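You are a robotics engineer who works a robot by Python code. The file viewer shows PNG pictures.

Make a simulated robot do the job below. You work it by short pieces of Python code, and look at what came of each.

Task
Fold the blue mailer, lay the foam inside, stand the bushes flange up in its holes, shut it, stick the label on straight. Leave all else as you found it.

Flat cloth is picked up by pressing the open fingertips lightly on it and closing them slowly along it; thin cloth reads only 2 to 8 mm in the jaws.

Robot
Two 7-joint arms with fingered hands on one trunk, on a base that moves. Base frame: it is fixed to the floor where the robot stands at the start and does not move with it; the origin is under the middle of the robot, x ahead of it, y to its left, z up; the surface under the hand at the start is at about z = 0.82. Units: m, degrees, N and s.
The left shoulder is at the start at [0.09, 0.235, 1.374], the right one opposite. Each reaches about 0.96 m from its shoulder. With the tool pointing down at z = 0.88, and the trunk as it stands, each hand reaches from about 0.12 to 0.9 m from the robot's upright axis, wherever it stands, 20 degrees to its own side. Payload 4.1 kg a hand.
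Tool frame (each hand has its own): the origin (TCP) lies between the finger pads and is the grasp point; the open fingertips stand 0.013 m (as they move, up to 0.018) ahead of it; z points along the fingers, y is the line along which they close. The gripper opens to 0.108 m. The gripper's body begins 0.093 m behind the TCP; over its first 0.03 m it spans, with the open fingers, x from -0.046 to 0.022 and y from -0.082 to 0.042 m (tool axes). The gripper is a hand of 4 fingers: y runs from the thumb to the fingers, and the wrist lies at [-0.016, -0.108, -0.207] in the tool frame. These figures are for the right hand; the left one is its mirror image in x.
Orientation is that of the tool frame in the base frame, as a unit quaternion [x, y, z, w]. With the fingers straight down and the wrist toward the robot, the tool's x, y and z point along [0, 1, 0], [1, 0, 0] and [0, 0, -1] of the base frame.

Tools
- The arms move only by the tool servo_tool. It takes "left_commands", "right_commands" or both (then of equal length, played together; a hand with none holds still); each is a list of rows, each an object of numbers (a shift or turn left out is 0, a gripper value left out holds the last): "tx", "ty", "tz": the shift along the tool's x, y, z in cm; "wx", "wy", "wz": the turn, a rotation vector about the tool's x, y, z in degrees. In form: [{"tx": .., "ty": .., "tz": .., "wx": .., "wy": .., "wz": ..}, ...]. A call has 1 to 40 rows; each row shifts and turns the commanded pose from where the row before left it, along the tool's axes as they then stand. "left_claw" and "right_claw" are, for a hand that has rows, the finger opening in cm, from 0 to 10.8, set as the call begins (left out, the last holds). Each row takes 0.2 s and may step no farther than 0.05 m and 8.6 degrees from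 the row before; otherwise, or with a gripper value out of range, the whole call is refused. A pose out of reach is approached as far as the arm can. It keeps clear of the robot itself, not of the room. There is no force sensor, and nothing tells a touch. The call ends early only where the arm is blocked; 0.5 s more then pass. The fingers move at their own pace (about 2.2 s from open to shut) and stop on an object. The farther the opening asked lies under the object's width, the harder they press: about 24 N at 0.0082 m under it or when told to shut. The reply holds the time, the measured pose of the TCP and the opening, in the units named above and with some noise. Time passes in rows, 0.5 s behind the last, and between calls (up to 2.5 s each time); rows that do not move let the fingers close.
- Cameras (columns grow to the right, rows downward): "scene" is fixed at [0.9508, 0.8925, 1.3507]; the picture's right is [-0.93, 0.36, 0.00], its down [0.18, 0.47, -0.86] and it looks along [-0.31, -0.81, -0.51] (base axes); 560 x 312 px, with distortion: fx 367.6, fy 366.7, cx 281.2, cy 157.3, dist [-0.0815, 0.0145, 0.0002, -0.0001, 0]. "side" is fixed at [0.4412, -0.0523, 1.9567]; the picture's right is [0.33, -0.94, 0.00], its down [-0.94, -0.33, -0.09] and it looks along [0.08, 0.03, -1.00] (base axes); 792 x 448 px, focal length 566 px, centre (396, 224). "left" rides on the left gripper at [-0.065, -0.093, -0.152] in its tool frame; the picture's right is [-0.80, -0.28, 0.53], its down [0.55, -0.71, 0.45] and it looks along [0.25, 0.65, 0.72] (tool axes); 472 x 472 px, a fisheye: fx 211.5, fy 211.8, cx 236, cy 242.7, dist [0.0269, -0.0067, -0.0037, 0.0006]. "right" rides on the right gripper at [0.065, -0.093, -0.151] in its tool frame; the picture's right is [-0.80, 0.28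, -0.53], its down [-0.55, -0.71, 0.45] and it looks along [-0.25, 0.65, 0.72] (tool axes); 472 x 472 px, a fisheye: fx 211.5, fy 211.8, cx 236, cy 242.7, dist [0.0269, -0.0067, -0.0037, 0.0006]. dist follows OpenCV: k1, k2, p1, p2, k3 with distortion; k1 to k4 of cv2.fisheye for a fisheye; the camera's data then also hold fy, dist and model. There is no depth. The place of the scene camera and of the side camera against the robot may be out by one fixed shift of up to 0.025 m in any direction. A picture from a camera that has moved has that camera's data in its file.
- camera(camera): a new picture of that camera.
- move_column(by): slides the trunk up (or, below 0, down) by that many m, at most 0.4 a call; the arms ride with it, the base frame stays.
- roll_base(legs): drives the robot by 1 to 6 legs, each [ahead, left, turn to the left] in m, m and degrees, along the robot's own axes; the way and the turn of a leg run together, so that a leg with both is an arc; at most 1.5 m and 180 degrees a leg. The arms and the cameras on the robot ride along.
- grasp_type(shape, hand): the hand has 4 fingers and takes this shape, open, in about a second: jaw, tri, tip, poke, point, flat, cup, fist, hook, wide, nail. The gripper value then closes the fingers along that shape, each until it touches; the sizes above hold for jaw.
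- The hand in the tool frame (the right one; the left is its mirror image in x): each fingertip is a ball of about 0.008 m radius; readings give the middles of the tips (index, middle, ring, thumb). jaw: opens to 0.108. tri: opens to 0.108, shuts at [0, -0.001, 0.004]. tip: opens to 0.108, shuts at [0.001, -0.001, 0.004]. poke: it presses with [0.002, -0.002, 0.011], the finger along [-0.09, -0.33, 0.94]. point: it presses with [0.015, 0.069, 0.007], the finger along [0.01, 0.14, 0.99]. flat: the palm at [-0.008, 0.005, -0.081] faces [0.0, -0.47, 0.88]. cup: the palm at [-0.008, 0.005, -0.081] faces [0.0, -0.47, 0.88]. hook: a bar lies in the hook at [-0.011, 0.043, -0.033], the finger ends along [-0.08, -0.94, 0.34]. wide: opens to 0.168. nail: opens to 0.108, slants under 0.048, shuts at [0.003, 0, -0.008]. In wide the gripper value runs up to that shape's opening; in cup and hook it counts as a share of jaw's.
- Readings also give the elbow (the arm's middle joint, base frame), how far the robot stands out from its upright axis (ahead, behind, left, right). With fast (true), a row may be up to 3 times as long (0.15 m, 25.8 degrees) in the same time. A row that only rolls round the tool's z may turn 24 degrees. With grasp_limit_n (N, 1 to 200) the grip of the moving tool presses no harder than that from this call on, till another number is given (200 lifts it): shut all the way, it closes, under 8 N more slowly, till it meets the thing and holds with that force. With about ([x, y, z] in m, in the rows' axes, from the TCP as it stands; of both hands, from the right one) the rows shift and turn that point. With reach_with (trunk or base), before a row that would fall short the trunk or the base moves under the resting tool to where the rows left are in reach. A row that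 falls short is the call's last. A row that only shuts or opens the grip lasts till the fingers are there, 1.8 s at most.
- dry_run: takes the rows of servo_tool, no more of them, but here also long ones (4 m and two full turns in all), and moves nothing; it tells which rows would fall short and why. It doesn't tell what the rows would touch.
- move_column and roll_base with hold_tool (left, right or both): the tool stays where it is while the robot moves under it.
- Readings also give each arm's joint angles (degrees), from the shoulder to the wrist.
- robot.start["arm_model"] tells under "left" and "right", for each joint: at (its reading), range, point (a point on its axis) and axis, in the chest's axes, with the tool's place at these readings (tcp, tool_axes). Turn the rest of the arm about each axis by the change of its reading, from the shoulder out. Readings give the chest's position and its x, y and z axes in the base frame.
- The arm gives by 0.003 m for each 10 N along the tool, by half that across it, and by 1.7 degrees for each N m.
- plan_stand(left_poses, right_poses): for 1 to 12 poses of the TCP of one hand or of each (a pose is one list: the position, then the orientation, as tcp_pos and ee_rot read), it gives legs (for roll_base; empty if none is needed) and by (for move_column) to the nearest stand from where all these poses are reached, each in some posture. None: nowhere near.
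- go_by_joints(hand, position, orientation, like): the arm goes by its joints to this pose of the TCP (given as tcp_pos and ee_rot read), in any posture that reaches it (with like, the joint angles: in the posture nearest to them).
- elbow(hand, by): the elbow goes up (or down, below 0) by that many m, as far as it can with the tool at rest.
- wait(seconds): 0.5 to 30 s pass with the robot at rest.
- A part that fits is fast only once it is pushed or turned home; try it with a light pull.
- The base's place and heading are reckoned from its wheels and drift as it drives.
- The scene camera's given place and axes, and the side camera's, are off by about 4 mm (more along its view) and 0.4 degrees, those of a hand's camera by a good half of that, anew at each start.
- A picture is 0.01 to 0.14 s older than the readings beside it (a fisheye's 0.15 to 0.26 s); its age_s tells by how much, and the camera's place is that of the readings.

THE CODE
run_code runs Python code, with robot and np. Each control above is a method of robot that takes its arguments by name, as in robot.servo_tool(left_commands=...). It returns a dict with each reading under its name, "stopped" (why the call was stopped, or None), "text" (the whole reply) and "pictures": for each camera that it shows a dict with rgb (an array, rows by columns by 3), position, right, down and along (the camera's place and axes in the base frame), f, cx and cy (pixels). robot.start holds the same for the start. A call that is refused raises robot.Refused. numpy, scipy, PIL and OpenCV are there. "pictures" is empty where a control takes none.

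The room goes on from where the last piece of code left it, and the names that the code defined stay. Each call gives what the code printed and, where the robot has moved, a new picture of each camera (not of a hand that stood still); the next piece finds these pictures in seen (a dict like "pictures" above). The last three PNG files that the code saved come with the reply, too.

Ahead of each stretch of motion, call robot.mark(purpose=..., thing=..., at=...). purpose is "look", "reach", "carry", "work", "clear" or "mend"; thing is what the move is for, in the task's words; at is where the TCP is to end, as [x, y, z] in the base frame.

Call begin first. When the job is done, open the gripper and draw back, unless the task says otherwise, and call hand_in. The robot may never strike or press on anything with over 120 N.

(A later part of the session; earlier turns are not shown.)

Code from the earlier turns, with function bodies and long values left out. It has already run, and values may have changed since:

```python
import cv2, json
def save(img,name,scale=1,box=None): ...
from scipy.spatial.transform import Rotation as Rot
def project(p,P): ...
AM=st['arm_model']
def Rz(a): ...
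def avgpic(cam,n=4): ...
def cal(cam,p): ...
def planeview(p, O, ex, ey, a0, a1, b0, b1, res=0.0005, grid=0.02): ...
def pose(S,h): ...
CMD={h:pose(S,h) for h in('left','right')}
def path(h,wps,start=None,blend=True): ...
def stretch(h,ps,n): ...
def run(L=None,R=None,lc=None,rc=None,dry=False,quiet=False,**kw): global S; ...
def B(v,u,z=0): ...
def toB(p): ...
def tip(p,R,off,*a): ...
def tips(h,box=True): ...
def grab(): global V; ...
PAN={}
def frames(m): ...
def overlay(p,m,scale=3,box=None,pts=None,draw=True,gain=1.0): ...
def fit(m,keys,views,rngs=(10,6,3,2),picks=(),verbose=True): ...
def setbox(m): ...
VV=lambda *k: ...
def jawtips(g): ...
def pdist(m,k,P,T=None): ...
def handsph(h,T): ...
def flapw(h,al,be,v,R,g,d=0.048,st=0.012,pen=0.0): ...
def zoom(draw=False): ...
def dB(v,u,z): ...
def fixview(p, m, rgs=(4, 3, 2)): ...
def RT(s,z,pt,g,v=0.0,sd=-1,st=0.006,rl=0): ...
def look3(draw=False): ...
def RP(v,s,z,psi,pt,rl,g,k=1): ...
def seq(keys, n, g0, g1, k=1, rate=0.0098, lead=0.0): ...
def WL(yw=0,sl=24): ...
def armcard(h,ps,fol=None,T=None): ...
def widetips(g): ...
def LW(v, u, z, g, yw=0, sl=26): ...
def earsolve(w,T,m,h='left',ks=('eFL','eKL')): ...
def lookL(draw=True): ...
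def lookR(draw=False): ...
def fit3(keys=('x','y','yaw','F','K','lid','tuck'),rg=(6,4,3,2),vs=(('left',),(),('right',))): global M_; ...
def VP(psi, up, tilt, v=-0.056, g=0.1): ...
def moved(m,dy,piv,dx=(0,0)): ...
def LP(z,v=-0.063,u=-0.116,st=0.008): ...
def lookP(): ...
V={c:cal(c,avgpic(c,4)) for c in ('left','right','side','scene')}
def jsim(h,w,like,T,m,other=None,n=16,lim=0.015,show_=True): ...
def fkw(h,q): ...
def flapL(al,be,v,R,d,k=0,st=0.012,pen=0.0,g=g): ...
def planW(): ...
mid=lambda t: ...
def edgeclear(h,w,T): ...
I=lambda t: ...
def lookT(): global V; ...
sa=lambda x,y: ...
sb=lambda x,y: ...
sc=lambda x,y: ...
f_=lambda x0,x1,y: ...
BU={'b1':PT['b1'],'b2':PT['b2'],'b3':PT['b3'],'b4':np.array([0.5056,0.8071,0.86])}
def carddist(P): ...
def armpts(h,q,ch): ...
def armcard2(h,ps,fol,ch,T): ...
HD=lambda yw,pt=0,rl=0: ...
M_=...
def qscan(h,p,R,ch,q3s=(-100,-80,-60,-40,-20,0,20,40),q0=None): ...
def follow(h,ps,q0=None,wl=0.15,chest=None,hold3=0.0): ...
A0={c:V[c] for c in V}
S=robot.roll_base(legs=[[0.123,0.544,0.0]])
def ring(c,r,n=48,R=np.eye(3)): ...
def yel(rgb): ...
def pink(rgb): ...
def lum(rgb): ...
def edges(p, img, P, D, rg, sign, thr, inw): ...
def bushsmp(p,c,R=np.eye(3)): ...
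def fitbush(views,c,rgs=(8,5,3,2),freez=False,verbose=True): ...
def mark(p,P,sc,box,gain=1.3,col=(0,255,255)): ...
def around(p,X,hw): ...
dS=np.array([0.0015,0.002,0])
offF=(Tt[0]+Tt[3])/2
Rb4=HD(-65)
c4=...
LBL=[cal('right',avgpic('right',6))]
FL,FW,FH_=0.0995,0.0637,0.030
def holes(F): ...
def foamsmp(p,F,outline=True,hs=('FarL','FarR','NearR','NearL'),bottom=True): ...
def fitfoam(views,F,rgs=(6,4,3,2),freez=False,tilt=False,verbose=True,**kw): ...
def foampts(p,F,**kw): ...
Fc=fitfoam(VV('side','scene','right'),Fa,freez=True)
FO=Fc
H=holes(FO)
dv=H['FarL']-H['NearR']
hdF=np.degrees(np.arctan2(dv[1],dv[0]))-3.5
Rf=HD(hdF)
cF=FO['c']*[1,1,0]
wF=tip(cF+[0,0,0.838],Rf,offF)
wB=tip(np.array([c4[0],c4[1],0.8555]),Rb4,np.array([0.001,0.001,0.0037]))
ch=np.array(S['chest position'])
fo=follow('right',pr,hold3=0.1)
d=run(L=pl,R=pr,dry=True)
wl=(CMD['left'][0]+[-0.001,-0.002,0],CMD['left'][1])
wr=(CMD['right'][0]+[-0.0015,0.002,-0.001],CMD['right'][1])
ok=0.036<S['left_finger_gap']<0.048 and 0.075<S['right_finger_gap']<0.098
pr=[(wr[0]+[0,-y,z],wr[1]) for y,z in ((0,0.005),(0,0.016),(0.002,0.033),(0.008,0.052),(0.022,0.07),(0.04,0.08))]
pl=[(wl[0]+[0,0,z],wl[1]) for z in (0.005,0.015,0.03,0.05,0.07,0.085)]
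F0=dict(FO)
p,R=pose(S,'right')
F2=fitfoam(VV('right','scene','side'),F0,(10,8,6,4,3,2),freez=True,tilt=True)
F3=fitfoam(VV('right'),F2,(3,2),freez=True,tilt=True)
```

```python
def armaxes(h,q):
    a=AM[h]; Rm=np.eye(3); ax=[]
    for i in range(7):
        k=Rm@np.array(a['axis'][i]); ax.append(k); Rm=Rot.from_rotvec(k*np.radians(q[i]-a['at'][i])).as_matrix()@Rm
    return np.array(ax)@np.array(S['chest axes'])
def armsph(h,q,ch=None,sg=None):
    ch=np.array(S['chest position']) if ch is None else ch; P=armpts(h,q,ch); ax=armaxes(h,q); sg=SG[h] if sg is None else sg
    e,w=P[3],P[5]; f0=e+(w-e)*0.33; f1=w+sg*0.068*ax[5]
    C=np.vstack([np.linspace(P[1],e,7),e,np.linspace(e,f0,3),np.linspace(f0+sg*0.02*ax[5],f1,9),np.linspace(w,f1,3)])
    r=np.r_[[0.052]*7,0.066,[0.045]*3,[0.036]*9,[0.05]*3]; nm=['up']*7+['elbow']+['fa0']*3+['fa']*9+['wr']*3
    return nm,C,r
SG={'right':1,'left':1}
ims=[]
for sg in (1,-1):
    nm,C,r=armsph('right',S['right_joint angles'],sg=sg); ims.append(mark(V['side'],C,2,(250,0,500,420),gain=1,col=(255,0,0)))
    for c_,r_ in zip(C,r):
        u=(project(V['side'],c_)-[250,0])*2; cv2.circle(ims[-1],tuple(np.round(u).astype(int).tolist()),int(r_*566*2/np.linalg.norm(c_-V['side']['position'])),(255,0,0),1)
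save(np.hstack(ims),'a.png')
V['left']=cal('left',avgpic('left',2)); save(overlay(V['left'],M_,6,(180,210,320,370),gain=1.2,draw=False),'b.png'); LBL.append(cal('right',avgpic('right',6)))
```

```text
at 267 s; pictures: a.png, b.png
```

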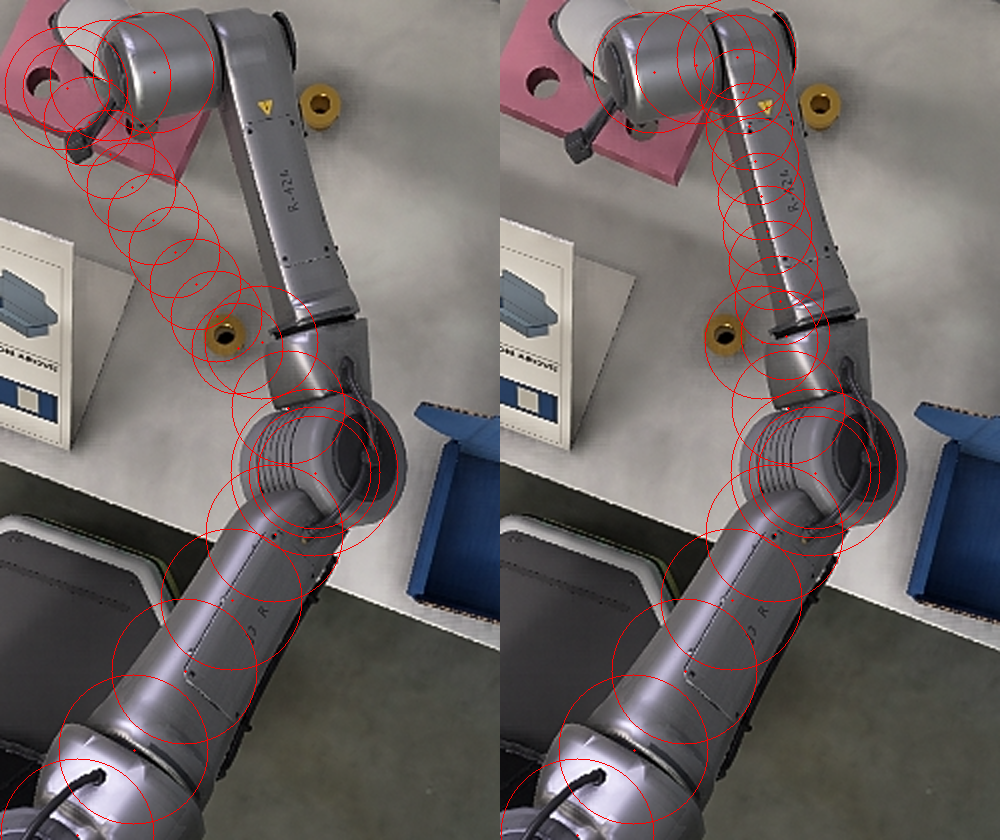

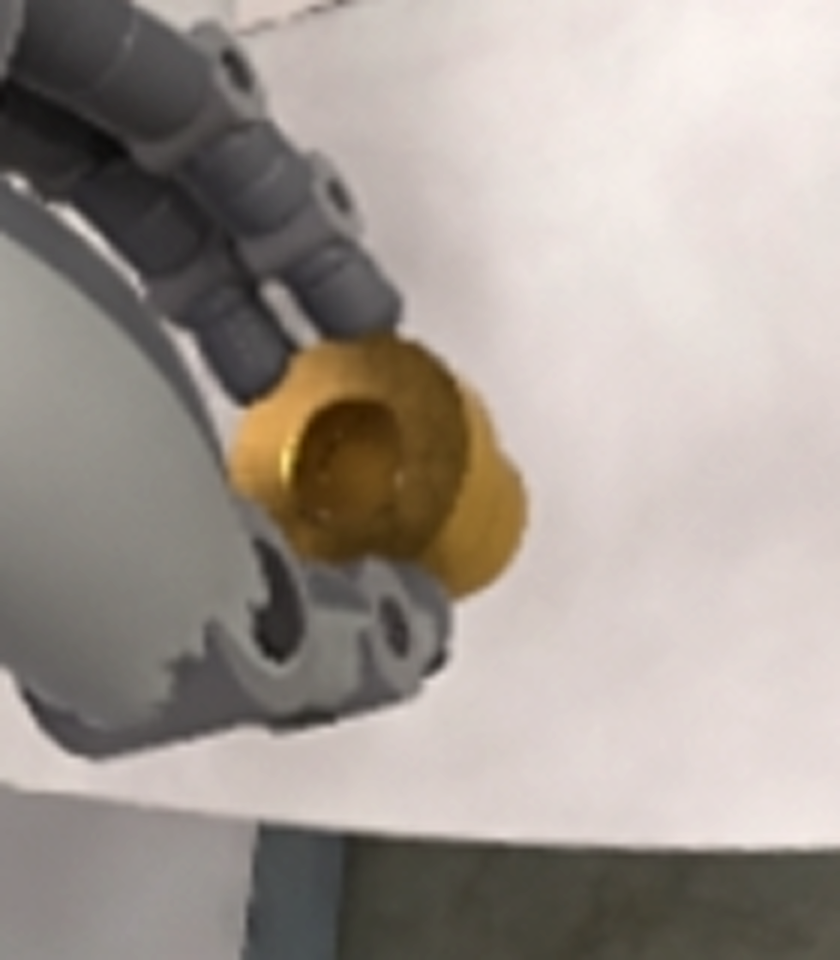

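```python
SG={'right':-1,'left':-1}
def armsph(h,q,ch=None,sg=None):
    ch=np.array(S['chest position']) if ch is None else ch; P=armpts(h,q,ch); ax=armaxes(h,q); sg=SG[h] if sg is None else sg
    e,w=P[3],P[5]; f0=e+(w-e)*0.33; f1=w+sg*0.078*ax[5]
    C=np.vstack([np.linspace(P[1],e,7),e,np.linspace(e,f0,3),np.linspace(f0+sg*0.04*ax[5],f1,9),np.linspace(w,f1,3)])
    r=np.r_[[0.056]*7,0.08,[0.065]*3,[0.038]*9,[0.048]*3]; nm=['up']*7+['elbow']+['fa0']*3+['fa']*9+['wr']*3
    return nm,C,r
def worldclear(nm,C,r,m,skip=()):
    Fr=frames(m); best=(9,'')
    for k in PAN:
        if k in skip or k[0]=='e': continue
        d=pdist(m,k,C,Fr)-r-0.0012; i=d.argmin(); best=min(best,(d[i],k+':'+nm[i]))
    d=carddist(C)-r; i=d.argmin(); best=min(best,(d[i],'card:'+nm[i])); return '%s %.0f'%(best[1],best[0]*1e3)
def audit(h,ps,T,m,load=None,h3=0.05,every=1,ch=None,q0=None,skip=()):
    fo=follow(h,ps,hold3=h3,chest=ch,q0=q0); nm,C,r=handsph(h,T)
    for i,(w,o) in enumerate(zip(ps,fo)):
        if i%every and i!=len(ps)-1: continue
        s='%d %s %s e%.0f | %s | %s'%(i,np.round(w[0],3),o[0],o[2],worldclear(*armsph(h,o[0],ch),m),worldclear(nm,C@w[1].T+w[0],r,m,skip))
        if load is not None: s+=' | '+worldclear(['load']*len(load),load@w[1].T+w[0],np.zeros(len(load)),m,skip)
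        print(s)
    return fo
p,R=pose(S,'right'); Fh=(R.T@(F3['c']-p),R.T@F3['R'])
def foamat(c,yaw):
    Rw=Rz(yaw-F3['yaw'])@CMD['right'][1]; return (np.array(c)-Rw@Fh[0],Rw)
ed=np.array([(a*FW,b*FL,z) for z in(0,-0.03) for a in np.linspace(-1,1,7) for b in np.linspace(-1,1,9) if abs(a)==1 or abs(b)==1]); LF=Fh[0]+ed@Fh[1].T
yb=M_['yaw']
W=[foamat([0.76,0.13,0.975],-2)+(0.04,),foamat([0.70,0.065,1.0],2)+(0.04,),foamat([0.56,0.04,0.995],6)+(0.045,),foamat([0.485,-0.01,0.975],8)+(0.04,),foamat([0.47,-0.12,0.96],7)+(0.04,),foamat(B(-0.012,0.03,0.13),yb)+(0.04,),foamat(B(0.003,0,0.118),yb)+(0.02,)]
pr=path('right',W); TT=np.array([[0.001,0.046,0.005],[-0.01,0.02,-0.04],[-0.027,0.02,-0.045],[-0.005,-0.046,0.003]])
fo=audit('right',pr,TT,M_,LF); d=run(R=pr,dry=True)
```

```text
0 [0.782 0.226 0.931] [54, 27, -37, 67, -113, 65, 154] e0 | dL:elbow 47 | card:cam 50 | card:load 110
1 [0.773 0.189 0.943] [52, 32, -36, 71, -110, 66, 153] e0 | dL:fa0 50 | card:cam 56 | card:load 107
2 [0.763 0.153 0.955] [51, 37, -35, 74, -106, 68, 151] e0 | tuck:fa 36 | card:cam 80 | card:load 103
3 [0.748 0.12  0.966] [49, 41, -35, 78, -102, 68, 150] e0 | tuck:fa 22 | card:cam 107 | card:load 99
4 [0.722 0.092 0.977] [47, 47, -35, 84, -98, 69, 149] e0 | tuck:fa 14 | card:palm 128 | card:load 97
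5 [0.695 0.066 0.987] [44, 52, -34, 89, -94, 69, 148] e0 | tuck:fa 16 | card:palm 121 | card:load 73
6 [0.652 0.058 0.985] [41, 57, -35, 97, -93, 66, 150] e0 | tuck:fa 26 | card:palm 101 | card:load 45
7 [0.609 0.05  0.983] [37, 62, -35, 105, -91, 64, 152] e0 | tuck:fa 36 | card:idx 88 | card:load 42
8 [0.565 0.042 0.982] [33, 67, -35, 112, -90, 61, 153] e0 | tuck:fa 48 | card:mid 76 | card:load 46
9 [0.531 0.023 0.975] [28, 73, -34, 116, -87, 56, 150] e0 | tuck:wr 38 | card:mid 90 | dL:load 46
10 [0.499 0.002 0.966] [22, 79, -34, 120, -84, 51, 145] e0 | tuck:wr 40 | tuck:wrist 101 | dL:load 29
11 [ 0.48  -0.027  0.959] [16, 85, -34, 120, -78, 46, 136] e0 | tuck:wr 49 | dL:palm 96 | dL:load 19
12 [ 0.475 -0.066  0.954] [9, 90, -33, 118, -69, 42, 125] e0 | tuck:wr 72 | dL:palm 77 | dL:load 29
13 [ 0.47  -0.104  0.949] [3, 95, -32, 115, -59, 39, 112] e0 | tuck:wr 95 | oL:thbT 52 | lid:load 39
14 [ 0.472 -0.143  0.946] [-2, 98, -31, 111, -49, 39, 101] e0 | tuck:wr 106 | tL:thbT 40 | tL:load 37
15 [ 0.48  -0.181  0.944] [-3, 99, -32, 106, -42, 41, 92] e0 | tuck:wr 102 | dL:rng 39 | tL:load 34
16 [ 0.488 -0.22   0.942] [-3, 99, -33, 100, -37, 45, 86] e0 | tuck:wr 98 | tL:idxT 35 | oL:load 31
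17 [ 0.495 -0.258  0.94 ] [-1, 98, -35, 93, -34, 50, 81] e0 | tuck:wr 93 | lid:rng 32 | iL:load 28
18 [ 0.504 -0.278  0.935] [2, 96, -37, 88, -35, 53, 80] e0 | tuck:wr 85 | lid:rng 24 | iL:load 22
19 [ 0.514 -0.294  0.928] [5, 93, -38, 83, -37, 56, 80] e0 | tuck:wr 75 | lid:rng 16 | lid:load 14
every row is in reach
right fingertips at the last pose, as now bent (base frame): [[0.532, -0.252, 0.923], [0.521, -0.3, 0.991], [0.536, -0.31, 1.0], [0.499, -0.338, 0.926]]
at 267 s; pictures: scene, side
```

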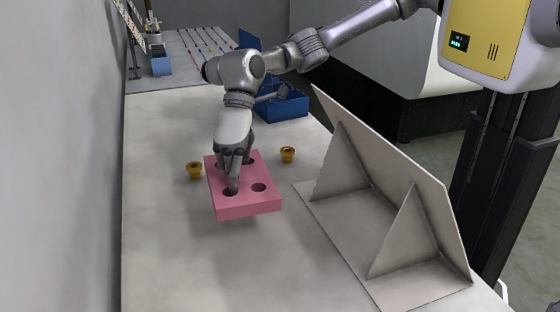

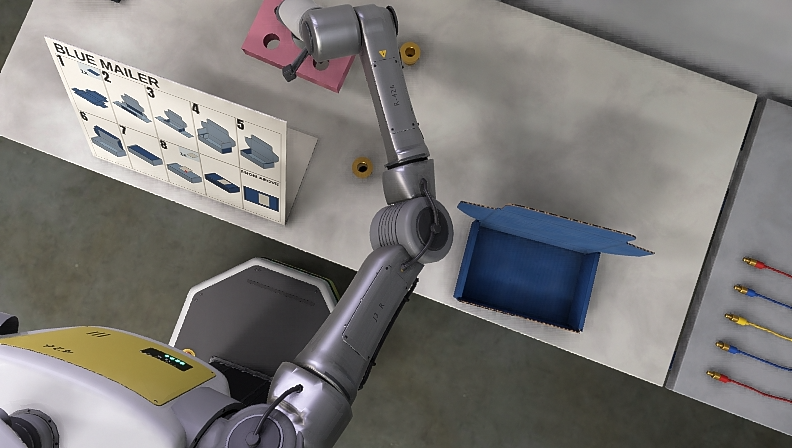

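```python
W=[foamat([0.745,0.15,0.98],-3)+(0.04,),foamat([0.675,0.075,1.005],1)+(0.04,),foamat([0.55,0.04,0.997],5)+(0.045,),foamat([0.475,0.0,0.978],7)+(0.04,),foamat([0.468,-0.12,0.96],7)+(0.042,),foamat(B(-0.014,0.03,0.128),yb)+(0.04,),foamat(B(0.002,0,0.116),yb)+(0.016,)]
pr=path('right',W); fo=audit('right',pr,TT,M_,LF,every=2); d=run(R=pr,dry=True)
if 'every row' in d['text']:
    robot.mark(purpose='carry',thing='foam',at=pr[-1][0].tolist())
    run(R=pr); print(S['left_finger_gap']); grab(); p,R=pose(S,'right'); F0=dict(c=p+R@Fh[0],R=R@Fh[1],yaw=yb)
    F3b=fitfoam(VV('right'),F0,(4,3,2),freez=True,tilt=True); F4=fitfoam(VV('scene','side'),F0,(6,4,3,2),freez=True,tilt=True); print(F0['c'])
    m=fit(M_,['x','y','yaw','F','K','lid','tuck'],VV('side','scene'),(4,3,2)); m2=fit(m,['x','y','yaw'],VV('right'),(4,3,2))
    save(overlay(V['right'],M_,3,(60,120,400,460),gain=1.4),'a.png'); save(overlay(V['side'],M_,5,(430,190,680,375),gain=1.3),'b.png')
```

```text
0 [0.776 0.228 0.934] [54, 27, -37, 69, -113, 65, 156] e0 | dL:elbow 47 | card:cam 44 | card:load 106
2 [0.747 0.16  0.963] [50, 37, -35, 79, -108, 68, 156] e0 | tuck:fa 42 | card:cam 67 | card:load 91
4 [0.697 0.102 0.983] [45, 48, -34, 90, -100, 69, 155] e0 | tuck:fa 22 | card:palm 101 | card:load 76
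6 [0.627 0.063 0.989] [39, 59, -34, 103, -94, 66, 155] e0 | tuck:fa 38 | card:idx 85 | card:load 28
8 [0.542 0.038 0.982] [30, 70, -34, 116, -90, 59, 155] e0 | tuck:wr 51 | card:mid 77 | card:load 48
10 [0.474 0.002 0.965] [19, 83, -34, 124, -84, 47, 147] e0 | tuck:wr 60 | card:mid 119 | dL:load 39
12 [ 0.468 -0.08   0.953] [6, 93, -32, 118, -65, 40, 120] e0 | tuck:wr 85 | oL:thbT 70 | dL:load 38
14 [ 0.474 -0.159  0.944] [-3, 98, -31, 109, -46, 40, 96] e0 | tuck:wr 104 | tL:thbT 42 | tL:load 35
16 [ 0.489 -0.237  0.94 ] [-3, 99, -34, 97, -35, 47, 83] e0 | tuck:wr 98 | iL:idxT 35 | F:load 29
18 [ 0.505 -0.281  0.931] [3, 95, -37, 87, -35, 53, 80] e0 | tuck:wr 81 | lid:rng 24 | iL:load 19
19 [ 0.513 -0.294  0.926] [5, 93, -38, 83, -36, 56, 79] e0 | tuck:wr 75 | lid:rng 17 | lid:load 15
every row is in reach
right fingertips at the last pose, as now bent (base frame): [[0.531, -0.252, 0.922], [0.52, -0.3, 0.99], [0.535, -0.31, 0.998], [0.498, -0.338, 0.924]]
right tcp [ 0.5135 -0.2954  0.9273] err mm [ 0.6 -1.3  1.2] deg 0.3 gap 0.0803 q [-6, 72, 2, 80, -70, 77, 96] elbow [ 0.15 -0.35  1.14]
0.0337
[ 0.5152 -0.2954  0.9423] yaw 3.90 up [-0.033  0.039  0.999] 121 med 0.49 mean 0.04
[ 0.5184 -0.2956  0.939 ] yaw 3.67 up [-0.044  0.052  0.998] 181 med 0.55 mean -0.52
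[ 0.51578627 -0.29637079  0.94066156]
{'x': 0.5137, 'y': -0.2941, 'yaw': 4.6, 'F': 90.0, 'K': 85.0, 'lid': 3.5, 'tuck': 1.3} n [295, 271] med 0.5
{'x': 0.5197, 'y': -0.2967, 'yaw': 4.8} n [121] med 0.61
at 272 s; pictures: scene, right, side, a.png, b.png
```

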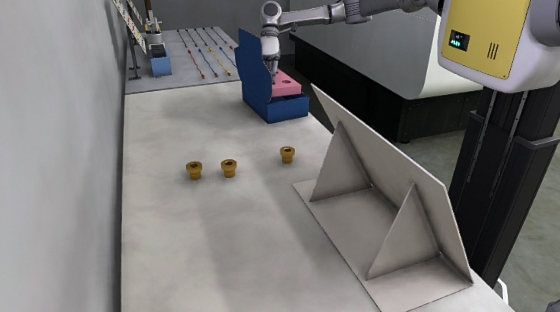

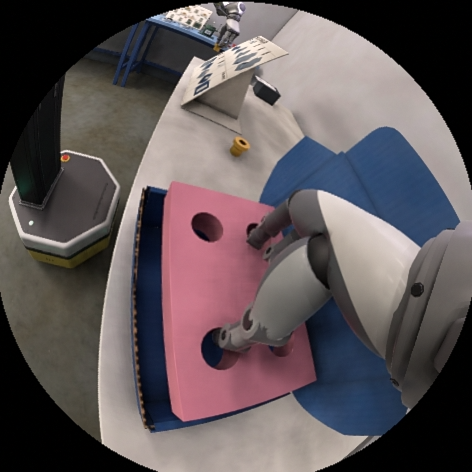

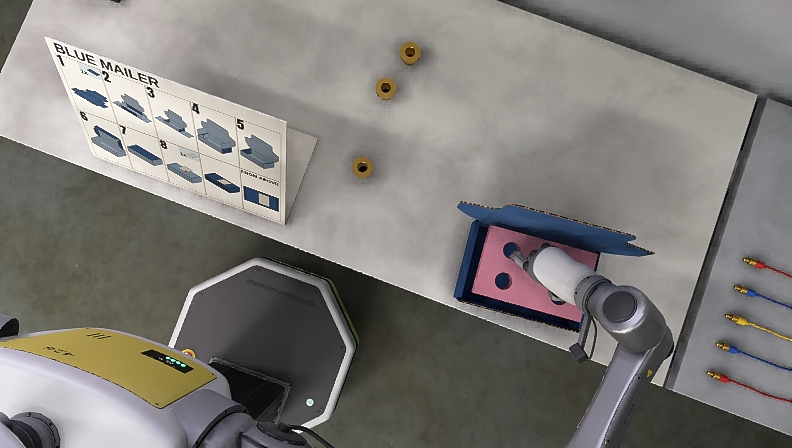

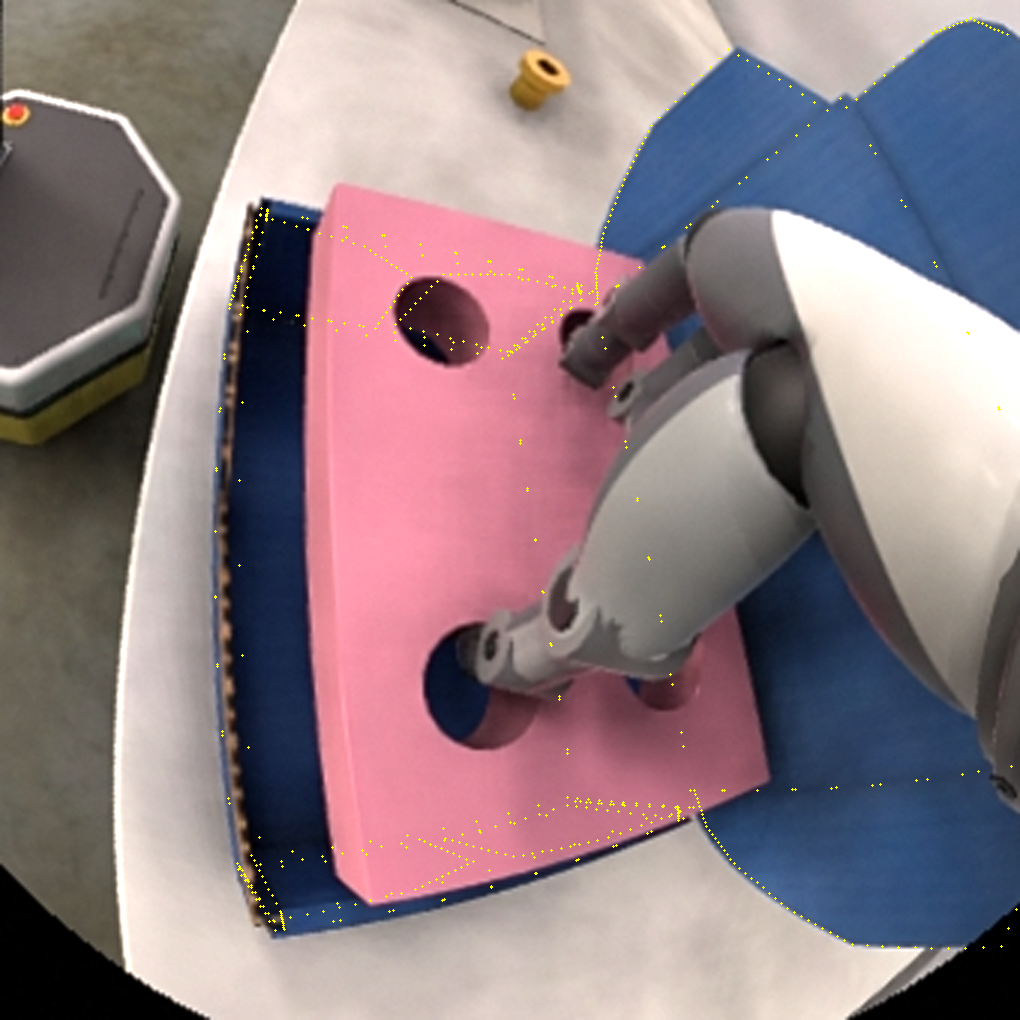

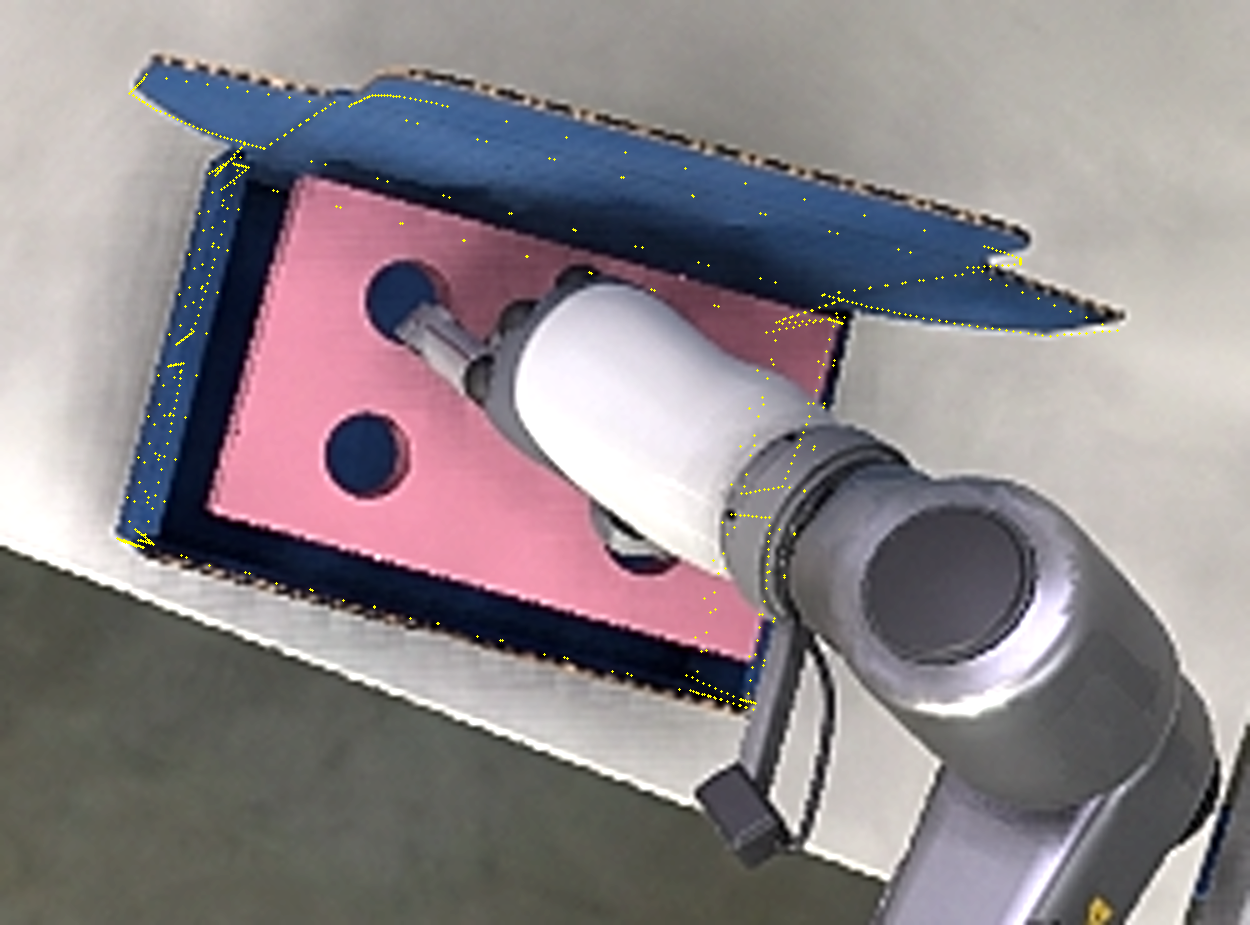

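```python
pS=dict(A0['side']); pS['position']=pS['position']+dS
M_.update(m); setbox(M_)
for z in (0.8235,0.8945):
    im=planeview(pS,B(0,0,z-0.8235),dB(0,-1,0),dB(1,0,0),-0.14,0.14,-0.1,0.1,res=0.00025,grid=0.02); save(np.clip(im*1.7,0,255).astype(np.uint8),'a.png' if z<0.85 else 'b.png')
print(toB(F4['c']),toB(F3b['c']))
```

```text
[ 0.00461464 -0.00188395  0.11545503] [ 0.00140569 -0.00140981  0.1187576 ]
at 272 s; pictures: a.png, b.png
```

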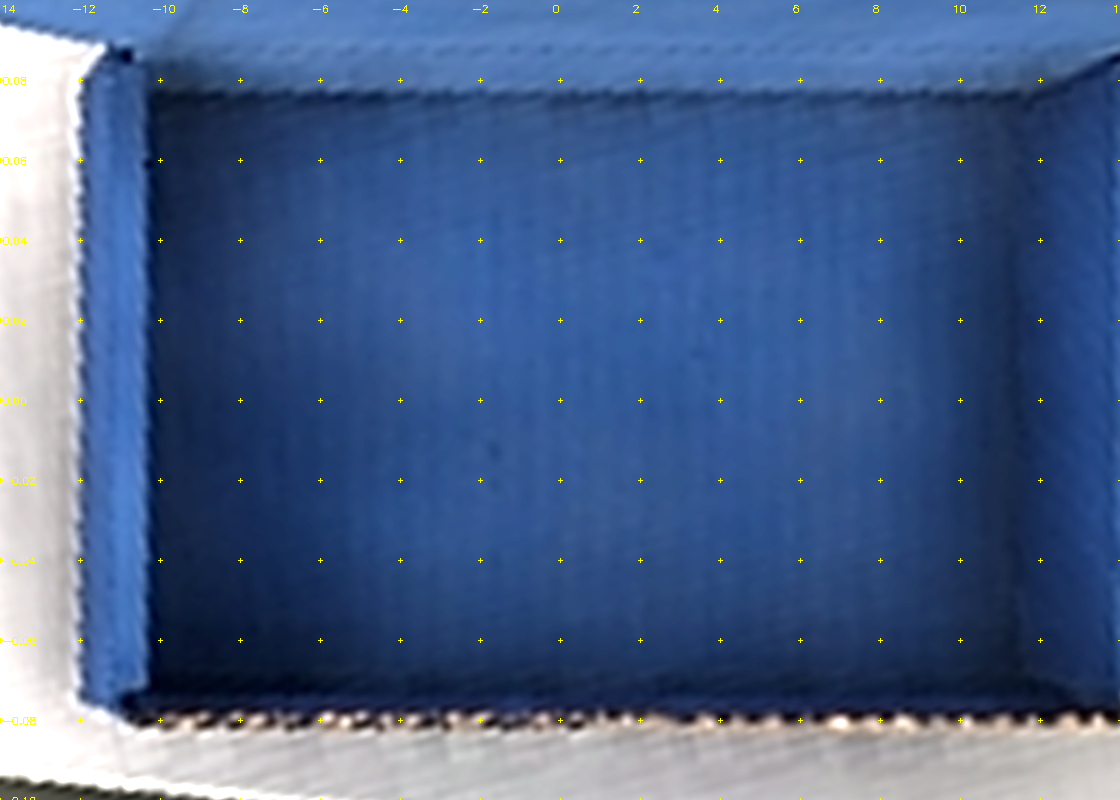

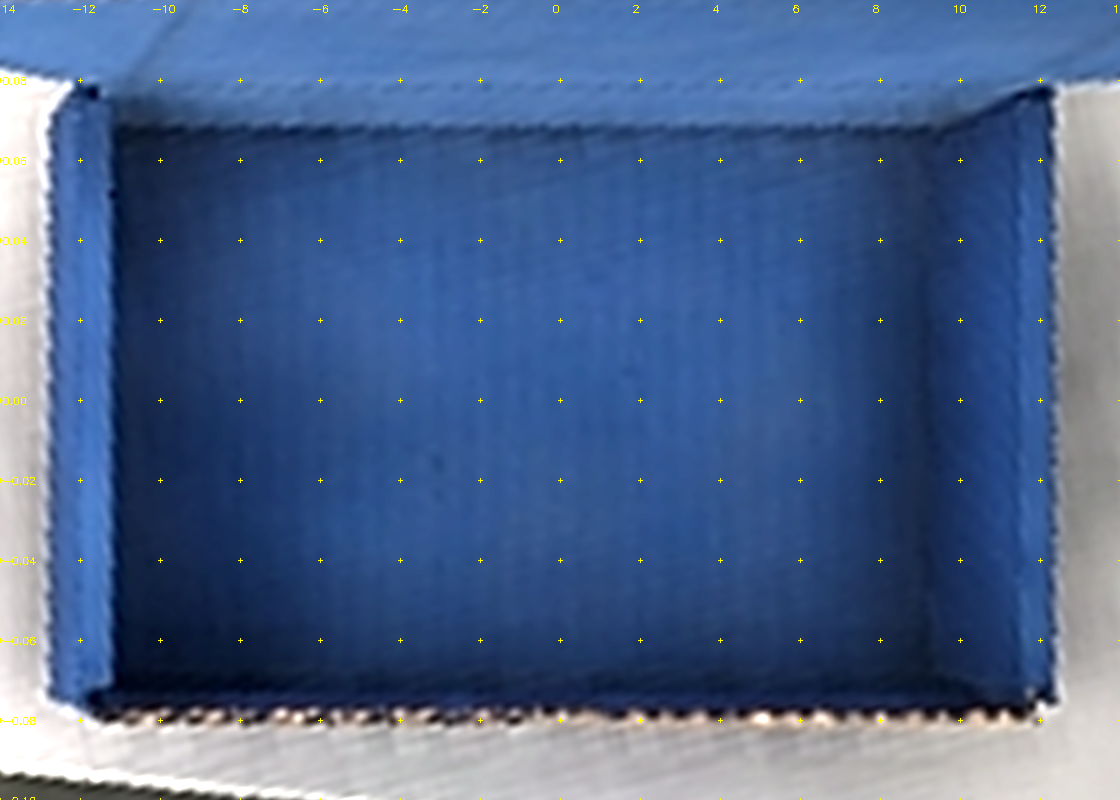

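```python
p,R=CMD['right']; R2=Rz(0.8)@R; w1=(p+dB(0,0.0003,-0.03),R2); w2=(p+dB(0,0.0005,-0.0865),R2)
pr=path('right',[w1+(0.016,),(w2[0]+[0,0,0.012],R2,0.016),w2+(0.006,)])
robot.mark(purpose='carry',thing='foam',at=w2[0].tolist())
run(R=pr); grab(); p,R=pose(S,'right'); F0=dict(c=p+R@Fh[0],R=Rz(4.6),yaw=4.6)
F3b=fitfoam(VV('right'),F0,(4,3,2),freez=True,tilt=True,bottom=False); print(toB(F3b['c']))
if abs(F3b['c'][2]-0.8535)<0.004:
    robot.mark(purpose='clear',thing='foam',at=(w2[0]+[-0.01,0,0.11]).tolist())
    run(R=[w2]*2,rc=10.3,grasp_limit_n=200); run(R=[(w2[0]+[x,0,z],R2) for x,z in((0,0.008),(0,0.025),(-0.003,0.05),(-0.012,0.08),(-0.025,0.11))]); grab()
save(overlay(V['right'],M_,3,(60,120,400,460),gain=1.4,draw=False),'a.png'); save(overlay(V['side'],M_,5,(430,190,680,375),gain=1.3,draw=False),'b.png')
```

```text
right tcp [ 0.5153 -0.2937  0.844 ] err mm [ 2.4 -0.1  4.4] deg 0.4 gap 0.0796 q [-3, 65, -3, 73, -74, 74, 89] elbow [ 0.16 -0.33  1.1 ]
[ 0.517  -0.2944  0.8579] yaw 4.35 up [-0.004 -0.002  1.   ] 102 med 0.60 mean 0.20
[ 0.0032896  -0.00064994  0.0343887 ]
at 274 s; pictures: scene, right, side, a.png, b.png
```

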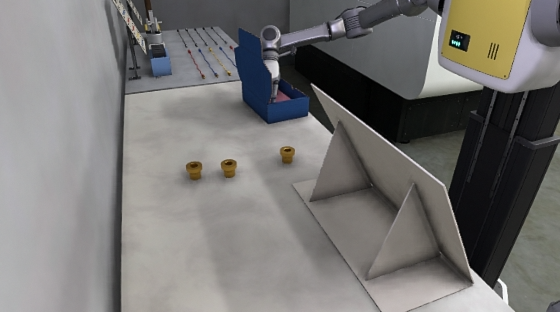

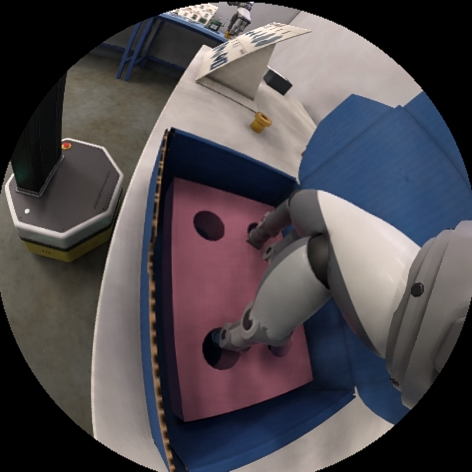

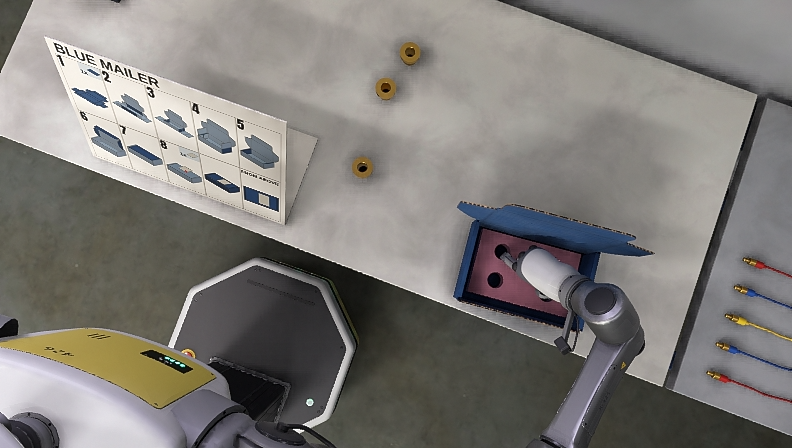

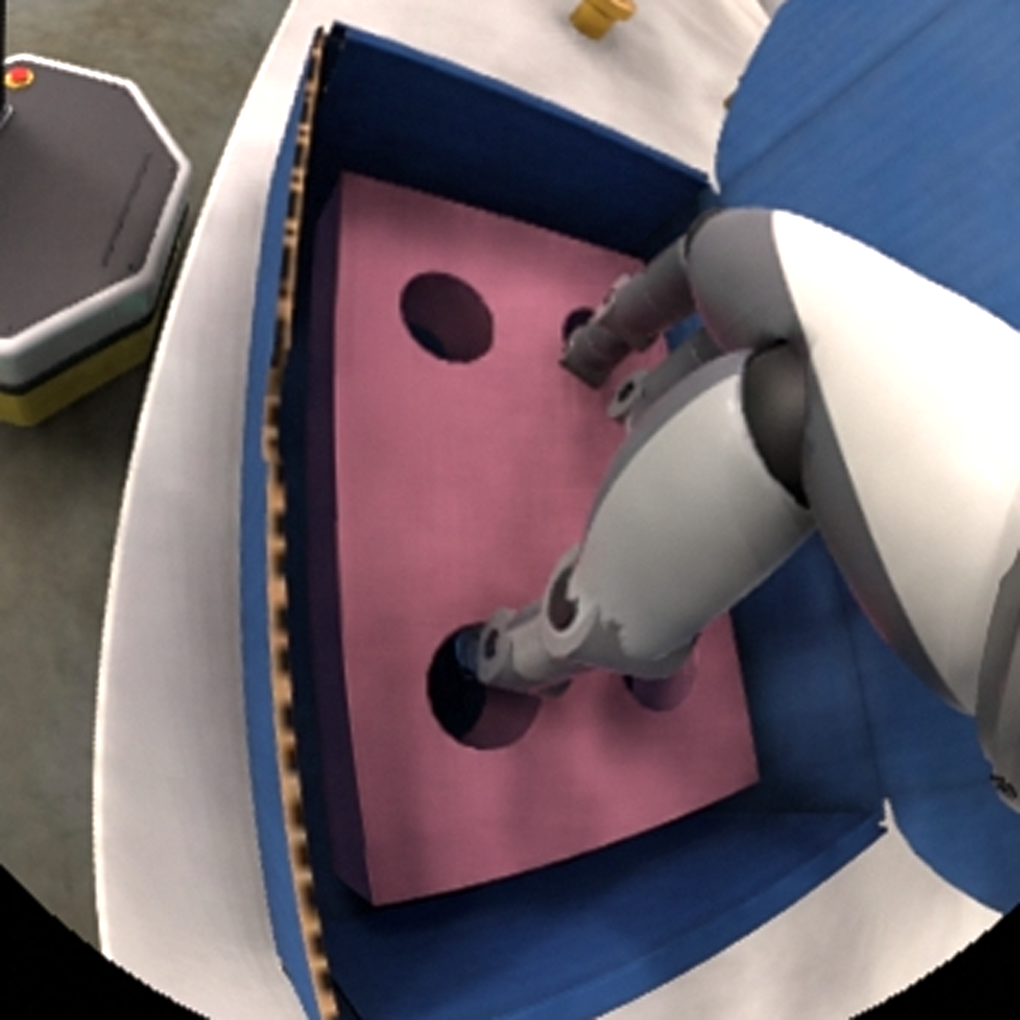

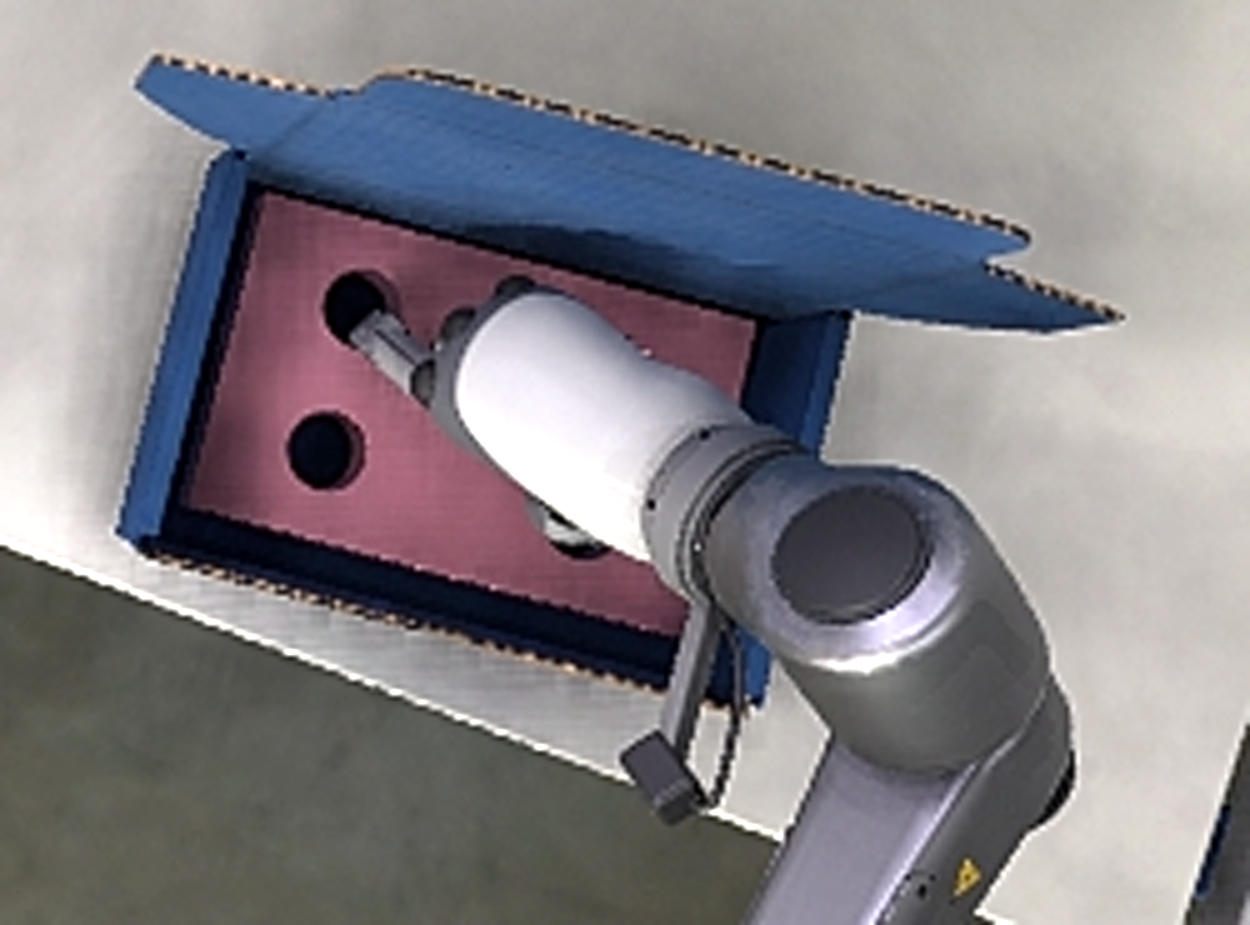

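```python
robot.mark(purpose='clear',thing='foam',at=(w2[0]+[-0.025,0.02,0.11]).tolist())
run(R=[(w2[0]+[0.001,0,0.003],R2)]*2+[(w2[0]+[0.001,0,0.004],R2)]+[(w2[0]+[x,y,z],R2) for x,y,z in((0.001,0,0.012),(0.001,0,0.03),(-0.002,0.002,0.055),(-0.012,0.008,0.085),(-0.028,0.025,0.11))],rc=10.3,grasp_limit_n=200); grab()
F0=dict(c=B(0.004,-0.001,0.0305),R=Rz(4.4),yaw=4.4); FS=fitfoam(VV('side'),F0,(4,3,2),bottom=False); FR=fitfoam(VV('right'),F0,(4,3,2),bottom=False,freez=True); print(toB(FS['c']),toB(FR['c']))
save(mark(V['side'],foampts(V['side'],FS,bottom=False),5,(430,190,680,375)),'b.png')
ch=np.array(S['chest position']); CR=np.array(S['chest axes']).T
for k in('b3','b2','b1'):
    for hd in (10,30,50,70):
        o=qscan('right',BU[k],HD(hd),ch,(-100,-70,-35,0,25))
        print(k,hd,' ; '.join('q3 %d q4 %d q6 %d q7 %d %s'%(q[2],q[3],q[5],q[6],worldclear(*armsph('right',q),M_)) for q,e in o))
```

```text
right tcp [ 0.4856 -0.2679  0.9503] err mm [0.7 0.7 0.7] deg 0.5 gap 0.1039 q [-13, 74, 8, 90, -69, 75, 101] elbow [ 0.12 -0.36  1.16]
[ 0.5222 -0.2951  0.854 ] yaw 5.71 up [0. 0. 1.] 79 med 0.52 mean 0.02
[ 0.5168 -0.2947  0.8591] yaw 5.05 up [0. 0. 1.] 134 med 0.62 mean 0.30
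[ 0.00842205 -0.00169626  0.0305    ] [ 0.00304029 -0.00092454  0.03557381]
b3 10 q3 -100 q4 55 q6 28 q7 211 tuck:fa0 76 ; q3 -70 q4 56 q6 41 q7 206 tuck:fa0 42 ; q3 -35 q4 58 q6 56 q7 193 dL:fa0 18 ; q3 0 q4 62 q6 67 q7 174 dL:fa 22 ; q3 25 q4 66 q6 71 q7 158 dL:fa 66
b3 30 q3 -100 q4 50 q6 24 q7 158 tuck:fa 42 ; q3 -70 q4 49 q6 37 q7 164 tuck:fa 27 ; q3 -35 q4 49 q6 52 q7 160 dL:fa0 15 ; q3 0 q4 53 q6 65 q7 149 dL:fa 5 ; q3 25 q4 56 q6 72 q7 136 dL:fa 38
b3 50 q3 -100 q4 42 q6 35 q7 117 tuck:fa 34 ; q3 -70 q4 37 q6 45 q7 125 tuck:fa 22 ; q3 -35 q4 36 q6 57 q7 126 dL:fa 18 ; q3 0 q4 38 q6 68 q7 122 dL:fa 10 ; q3 25 q4 42 q6 75 q7 115 dL:fa 27
b3 70 q3 -100 q4 18 q6 59 q7 90 dL:fa 57 ; q3 -70 q4 11 q6 64 q7 91 dL:fa 55 ; q3 -35 q4 9 q6 68 q7 91 dL:fa 64 ; q3 0 q4 11 q6 71 q7 91 dL:fa 56 ; q3 25 q4 15 q6 75 q7 90 dL:fa 51
b2 10 q3 -100 q4 80 q6 36 q7 243 tuck:fa0 82 ; q3 -70 q4 81 q6 49 q7 227 tuck:fa0 36 ; q3 -35 q4 82 q6 65 q7 207 dL:fa 27 ; q3 0 q4 86 q6 78 q7 178 dL:fa 39 ; q3 25 q4 90 q6 81 q7 155 card:fa0 73
b2 30 q3 -100 q4 74 q6 23 q7 197 tuck:fa0 57 ; q3 -70 q4 75 q6 39 q7 191 tuck:fa 15 ; q3 -35 q4 76 q6 57 q7 178 dL:fa 7 ; q3 0 q4 79 q6 76 q7 157 dL:fa 12 ; q3 25 q4 82 q6 84 q7 137 dL:fa 53
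b2 50 q3 -100 q4 69 q6 23 q7 139 tuck:fa 21 ; q3 -70 q4 67 q6 39 q7 149 tuck:fa -2 ; q3 -35 q4 67 q6 58 q7 147 dL:fa -3 ; q3 0 q4 69 q6 78 q7 134 dL:fa -4 ; q3 25 q4 73 q6 89 q7 120 dL:fa 37
b2 70 q3 -100 q4 61 q6 36 q7 104 tuck:fa 16 ; q3 -70 q4 57 q6 49 q7 116 tuck:fa 1 ; q3 -35 q4 56 q6 66 q7 119 dL:fa -10 ; q3 0 q4 57 q6 84 q7 112 dL:fa -9 ; q3 25 q4 61 q6 95 q7 102 dL:fa 28
b1 10 q3 -100 q4 117 q6 54 q7 271 card:wr 89 ; q3 -70 q4 117 q6 63 q7 249 tuck:fa 90 ; q3 -35 q4 117 q6 75 q7 222 dL:fa 82 ; q3 0 q4 119 q6 90 q7 180 dL:wr 70 ; q3 25 q4 122 q6 91 q7 142 dL:wr 90
b1 30 q3 -100 q4 113 q6 36 q7 246 tuck:fa0 100 ; q3 -70 q4 112 q6 46 q7 222 tuck:fa 67 ; q3 -35 q4 111 q6 62 q7 198 dL:fa 49 ; q3 0 q4 113 q6 86 q7 164 dL:wr 30 ; q3 25 q4 116 q6 98 q7 132 dL:wr 44
b1 50 q3 -100 q4 104 q6 20 q7 194 tuck:fa 45 ; q3 -70 q4 104 q6 35 q7 181 tuck:fa 29 ; q3 -35 q4 103 q6 58 q7 168 dL:fa 10 ; q3 0 q4 105 q6 87 q7 145 dL:wr -5 ; q3 25 q4 109 q6 105 q7 119 dL:wr 2
b1 70 q3 -100 q4 98 q6 21 q7 130 dL:wr 4 ; q3 -70 q4 96 q6 38 q7 140 dL:fa 5 ; q3 -35 q4 96 q6 62 q7 139 dL:fa -11 ; q3 0 q4 97 q6 93 q7 126 dL:fa -13 ; q3 25 q4 101 q6 113 q7 105 dL:wr -18
at 276 s; pictures: scene, right, side, b.png
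```

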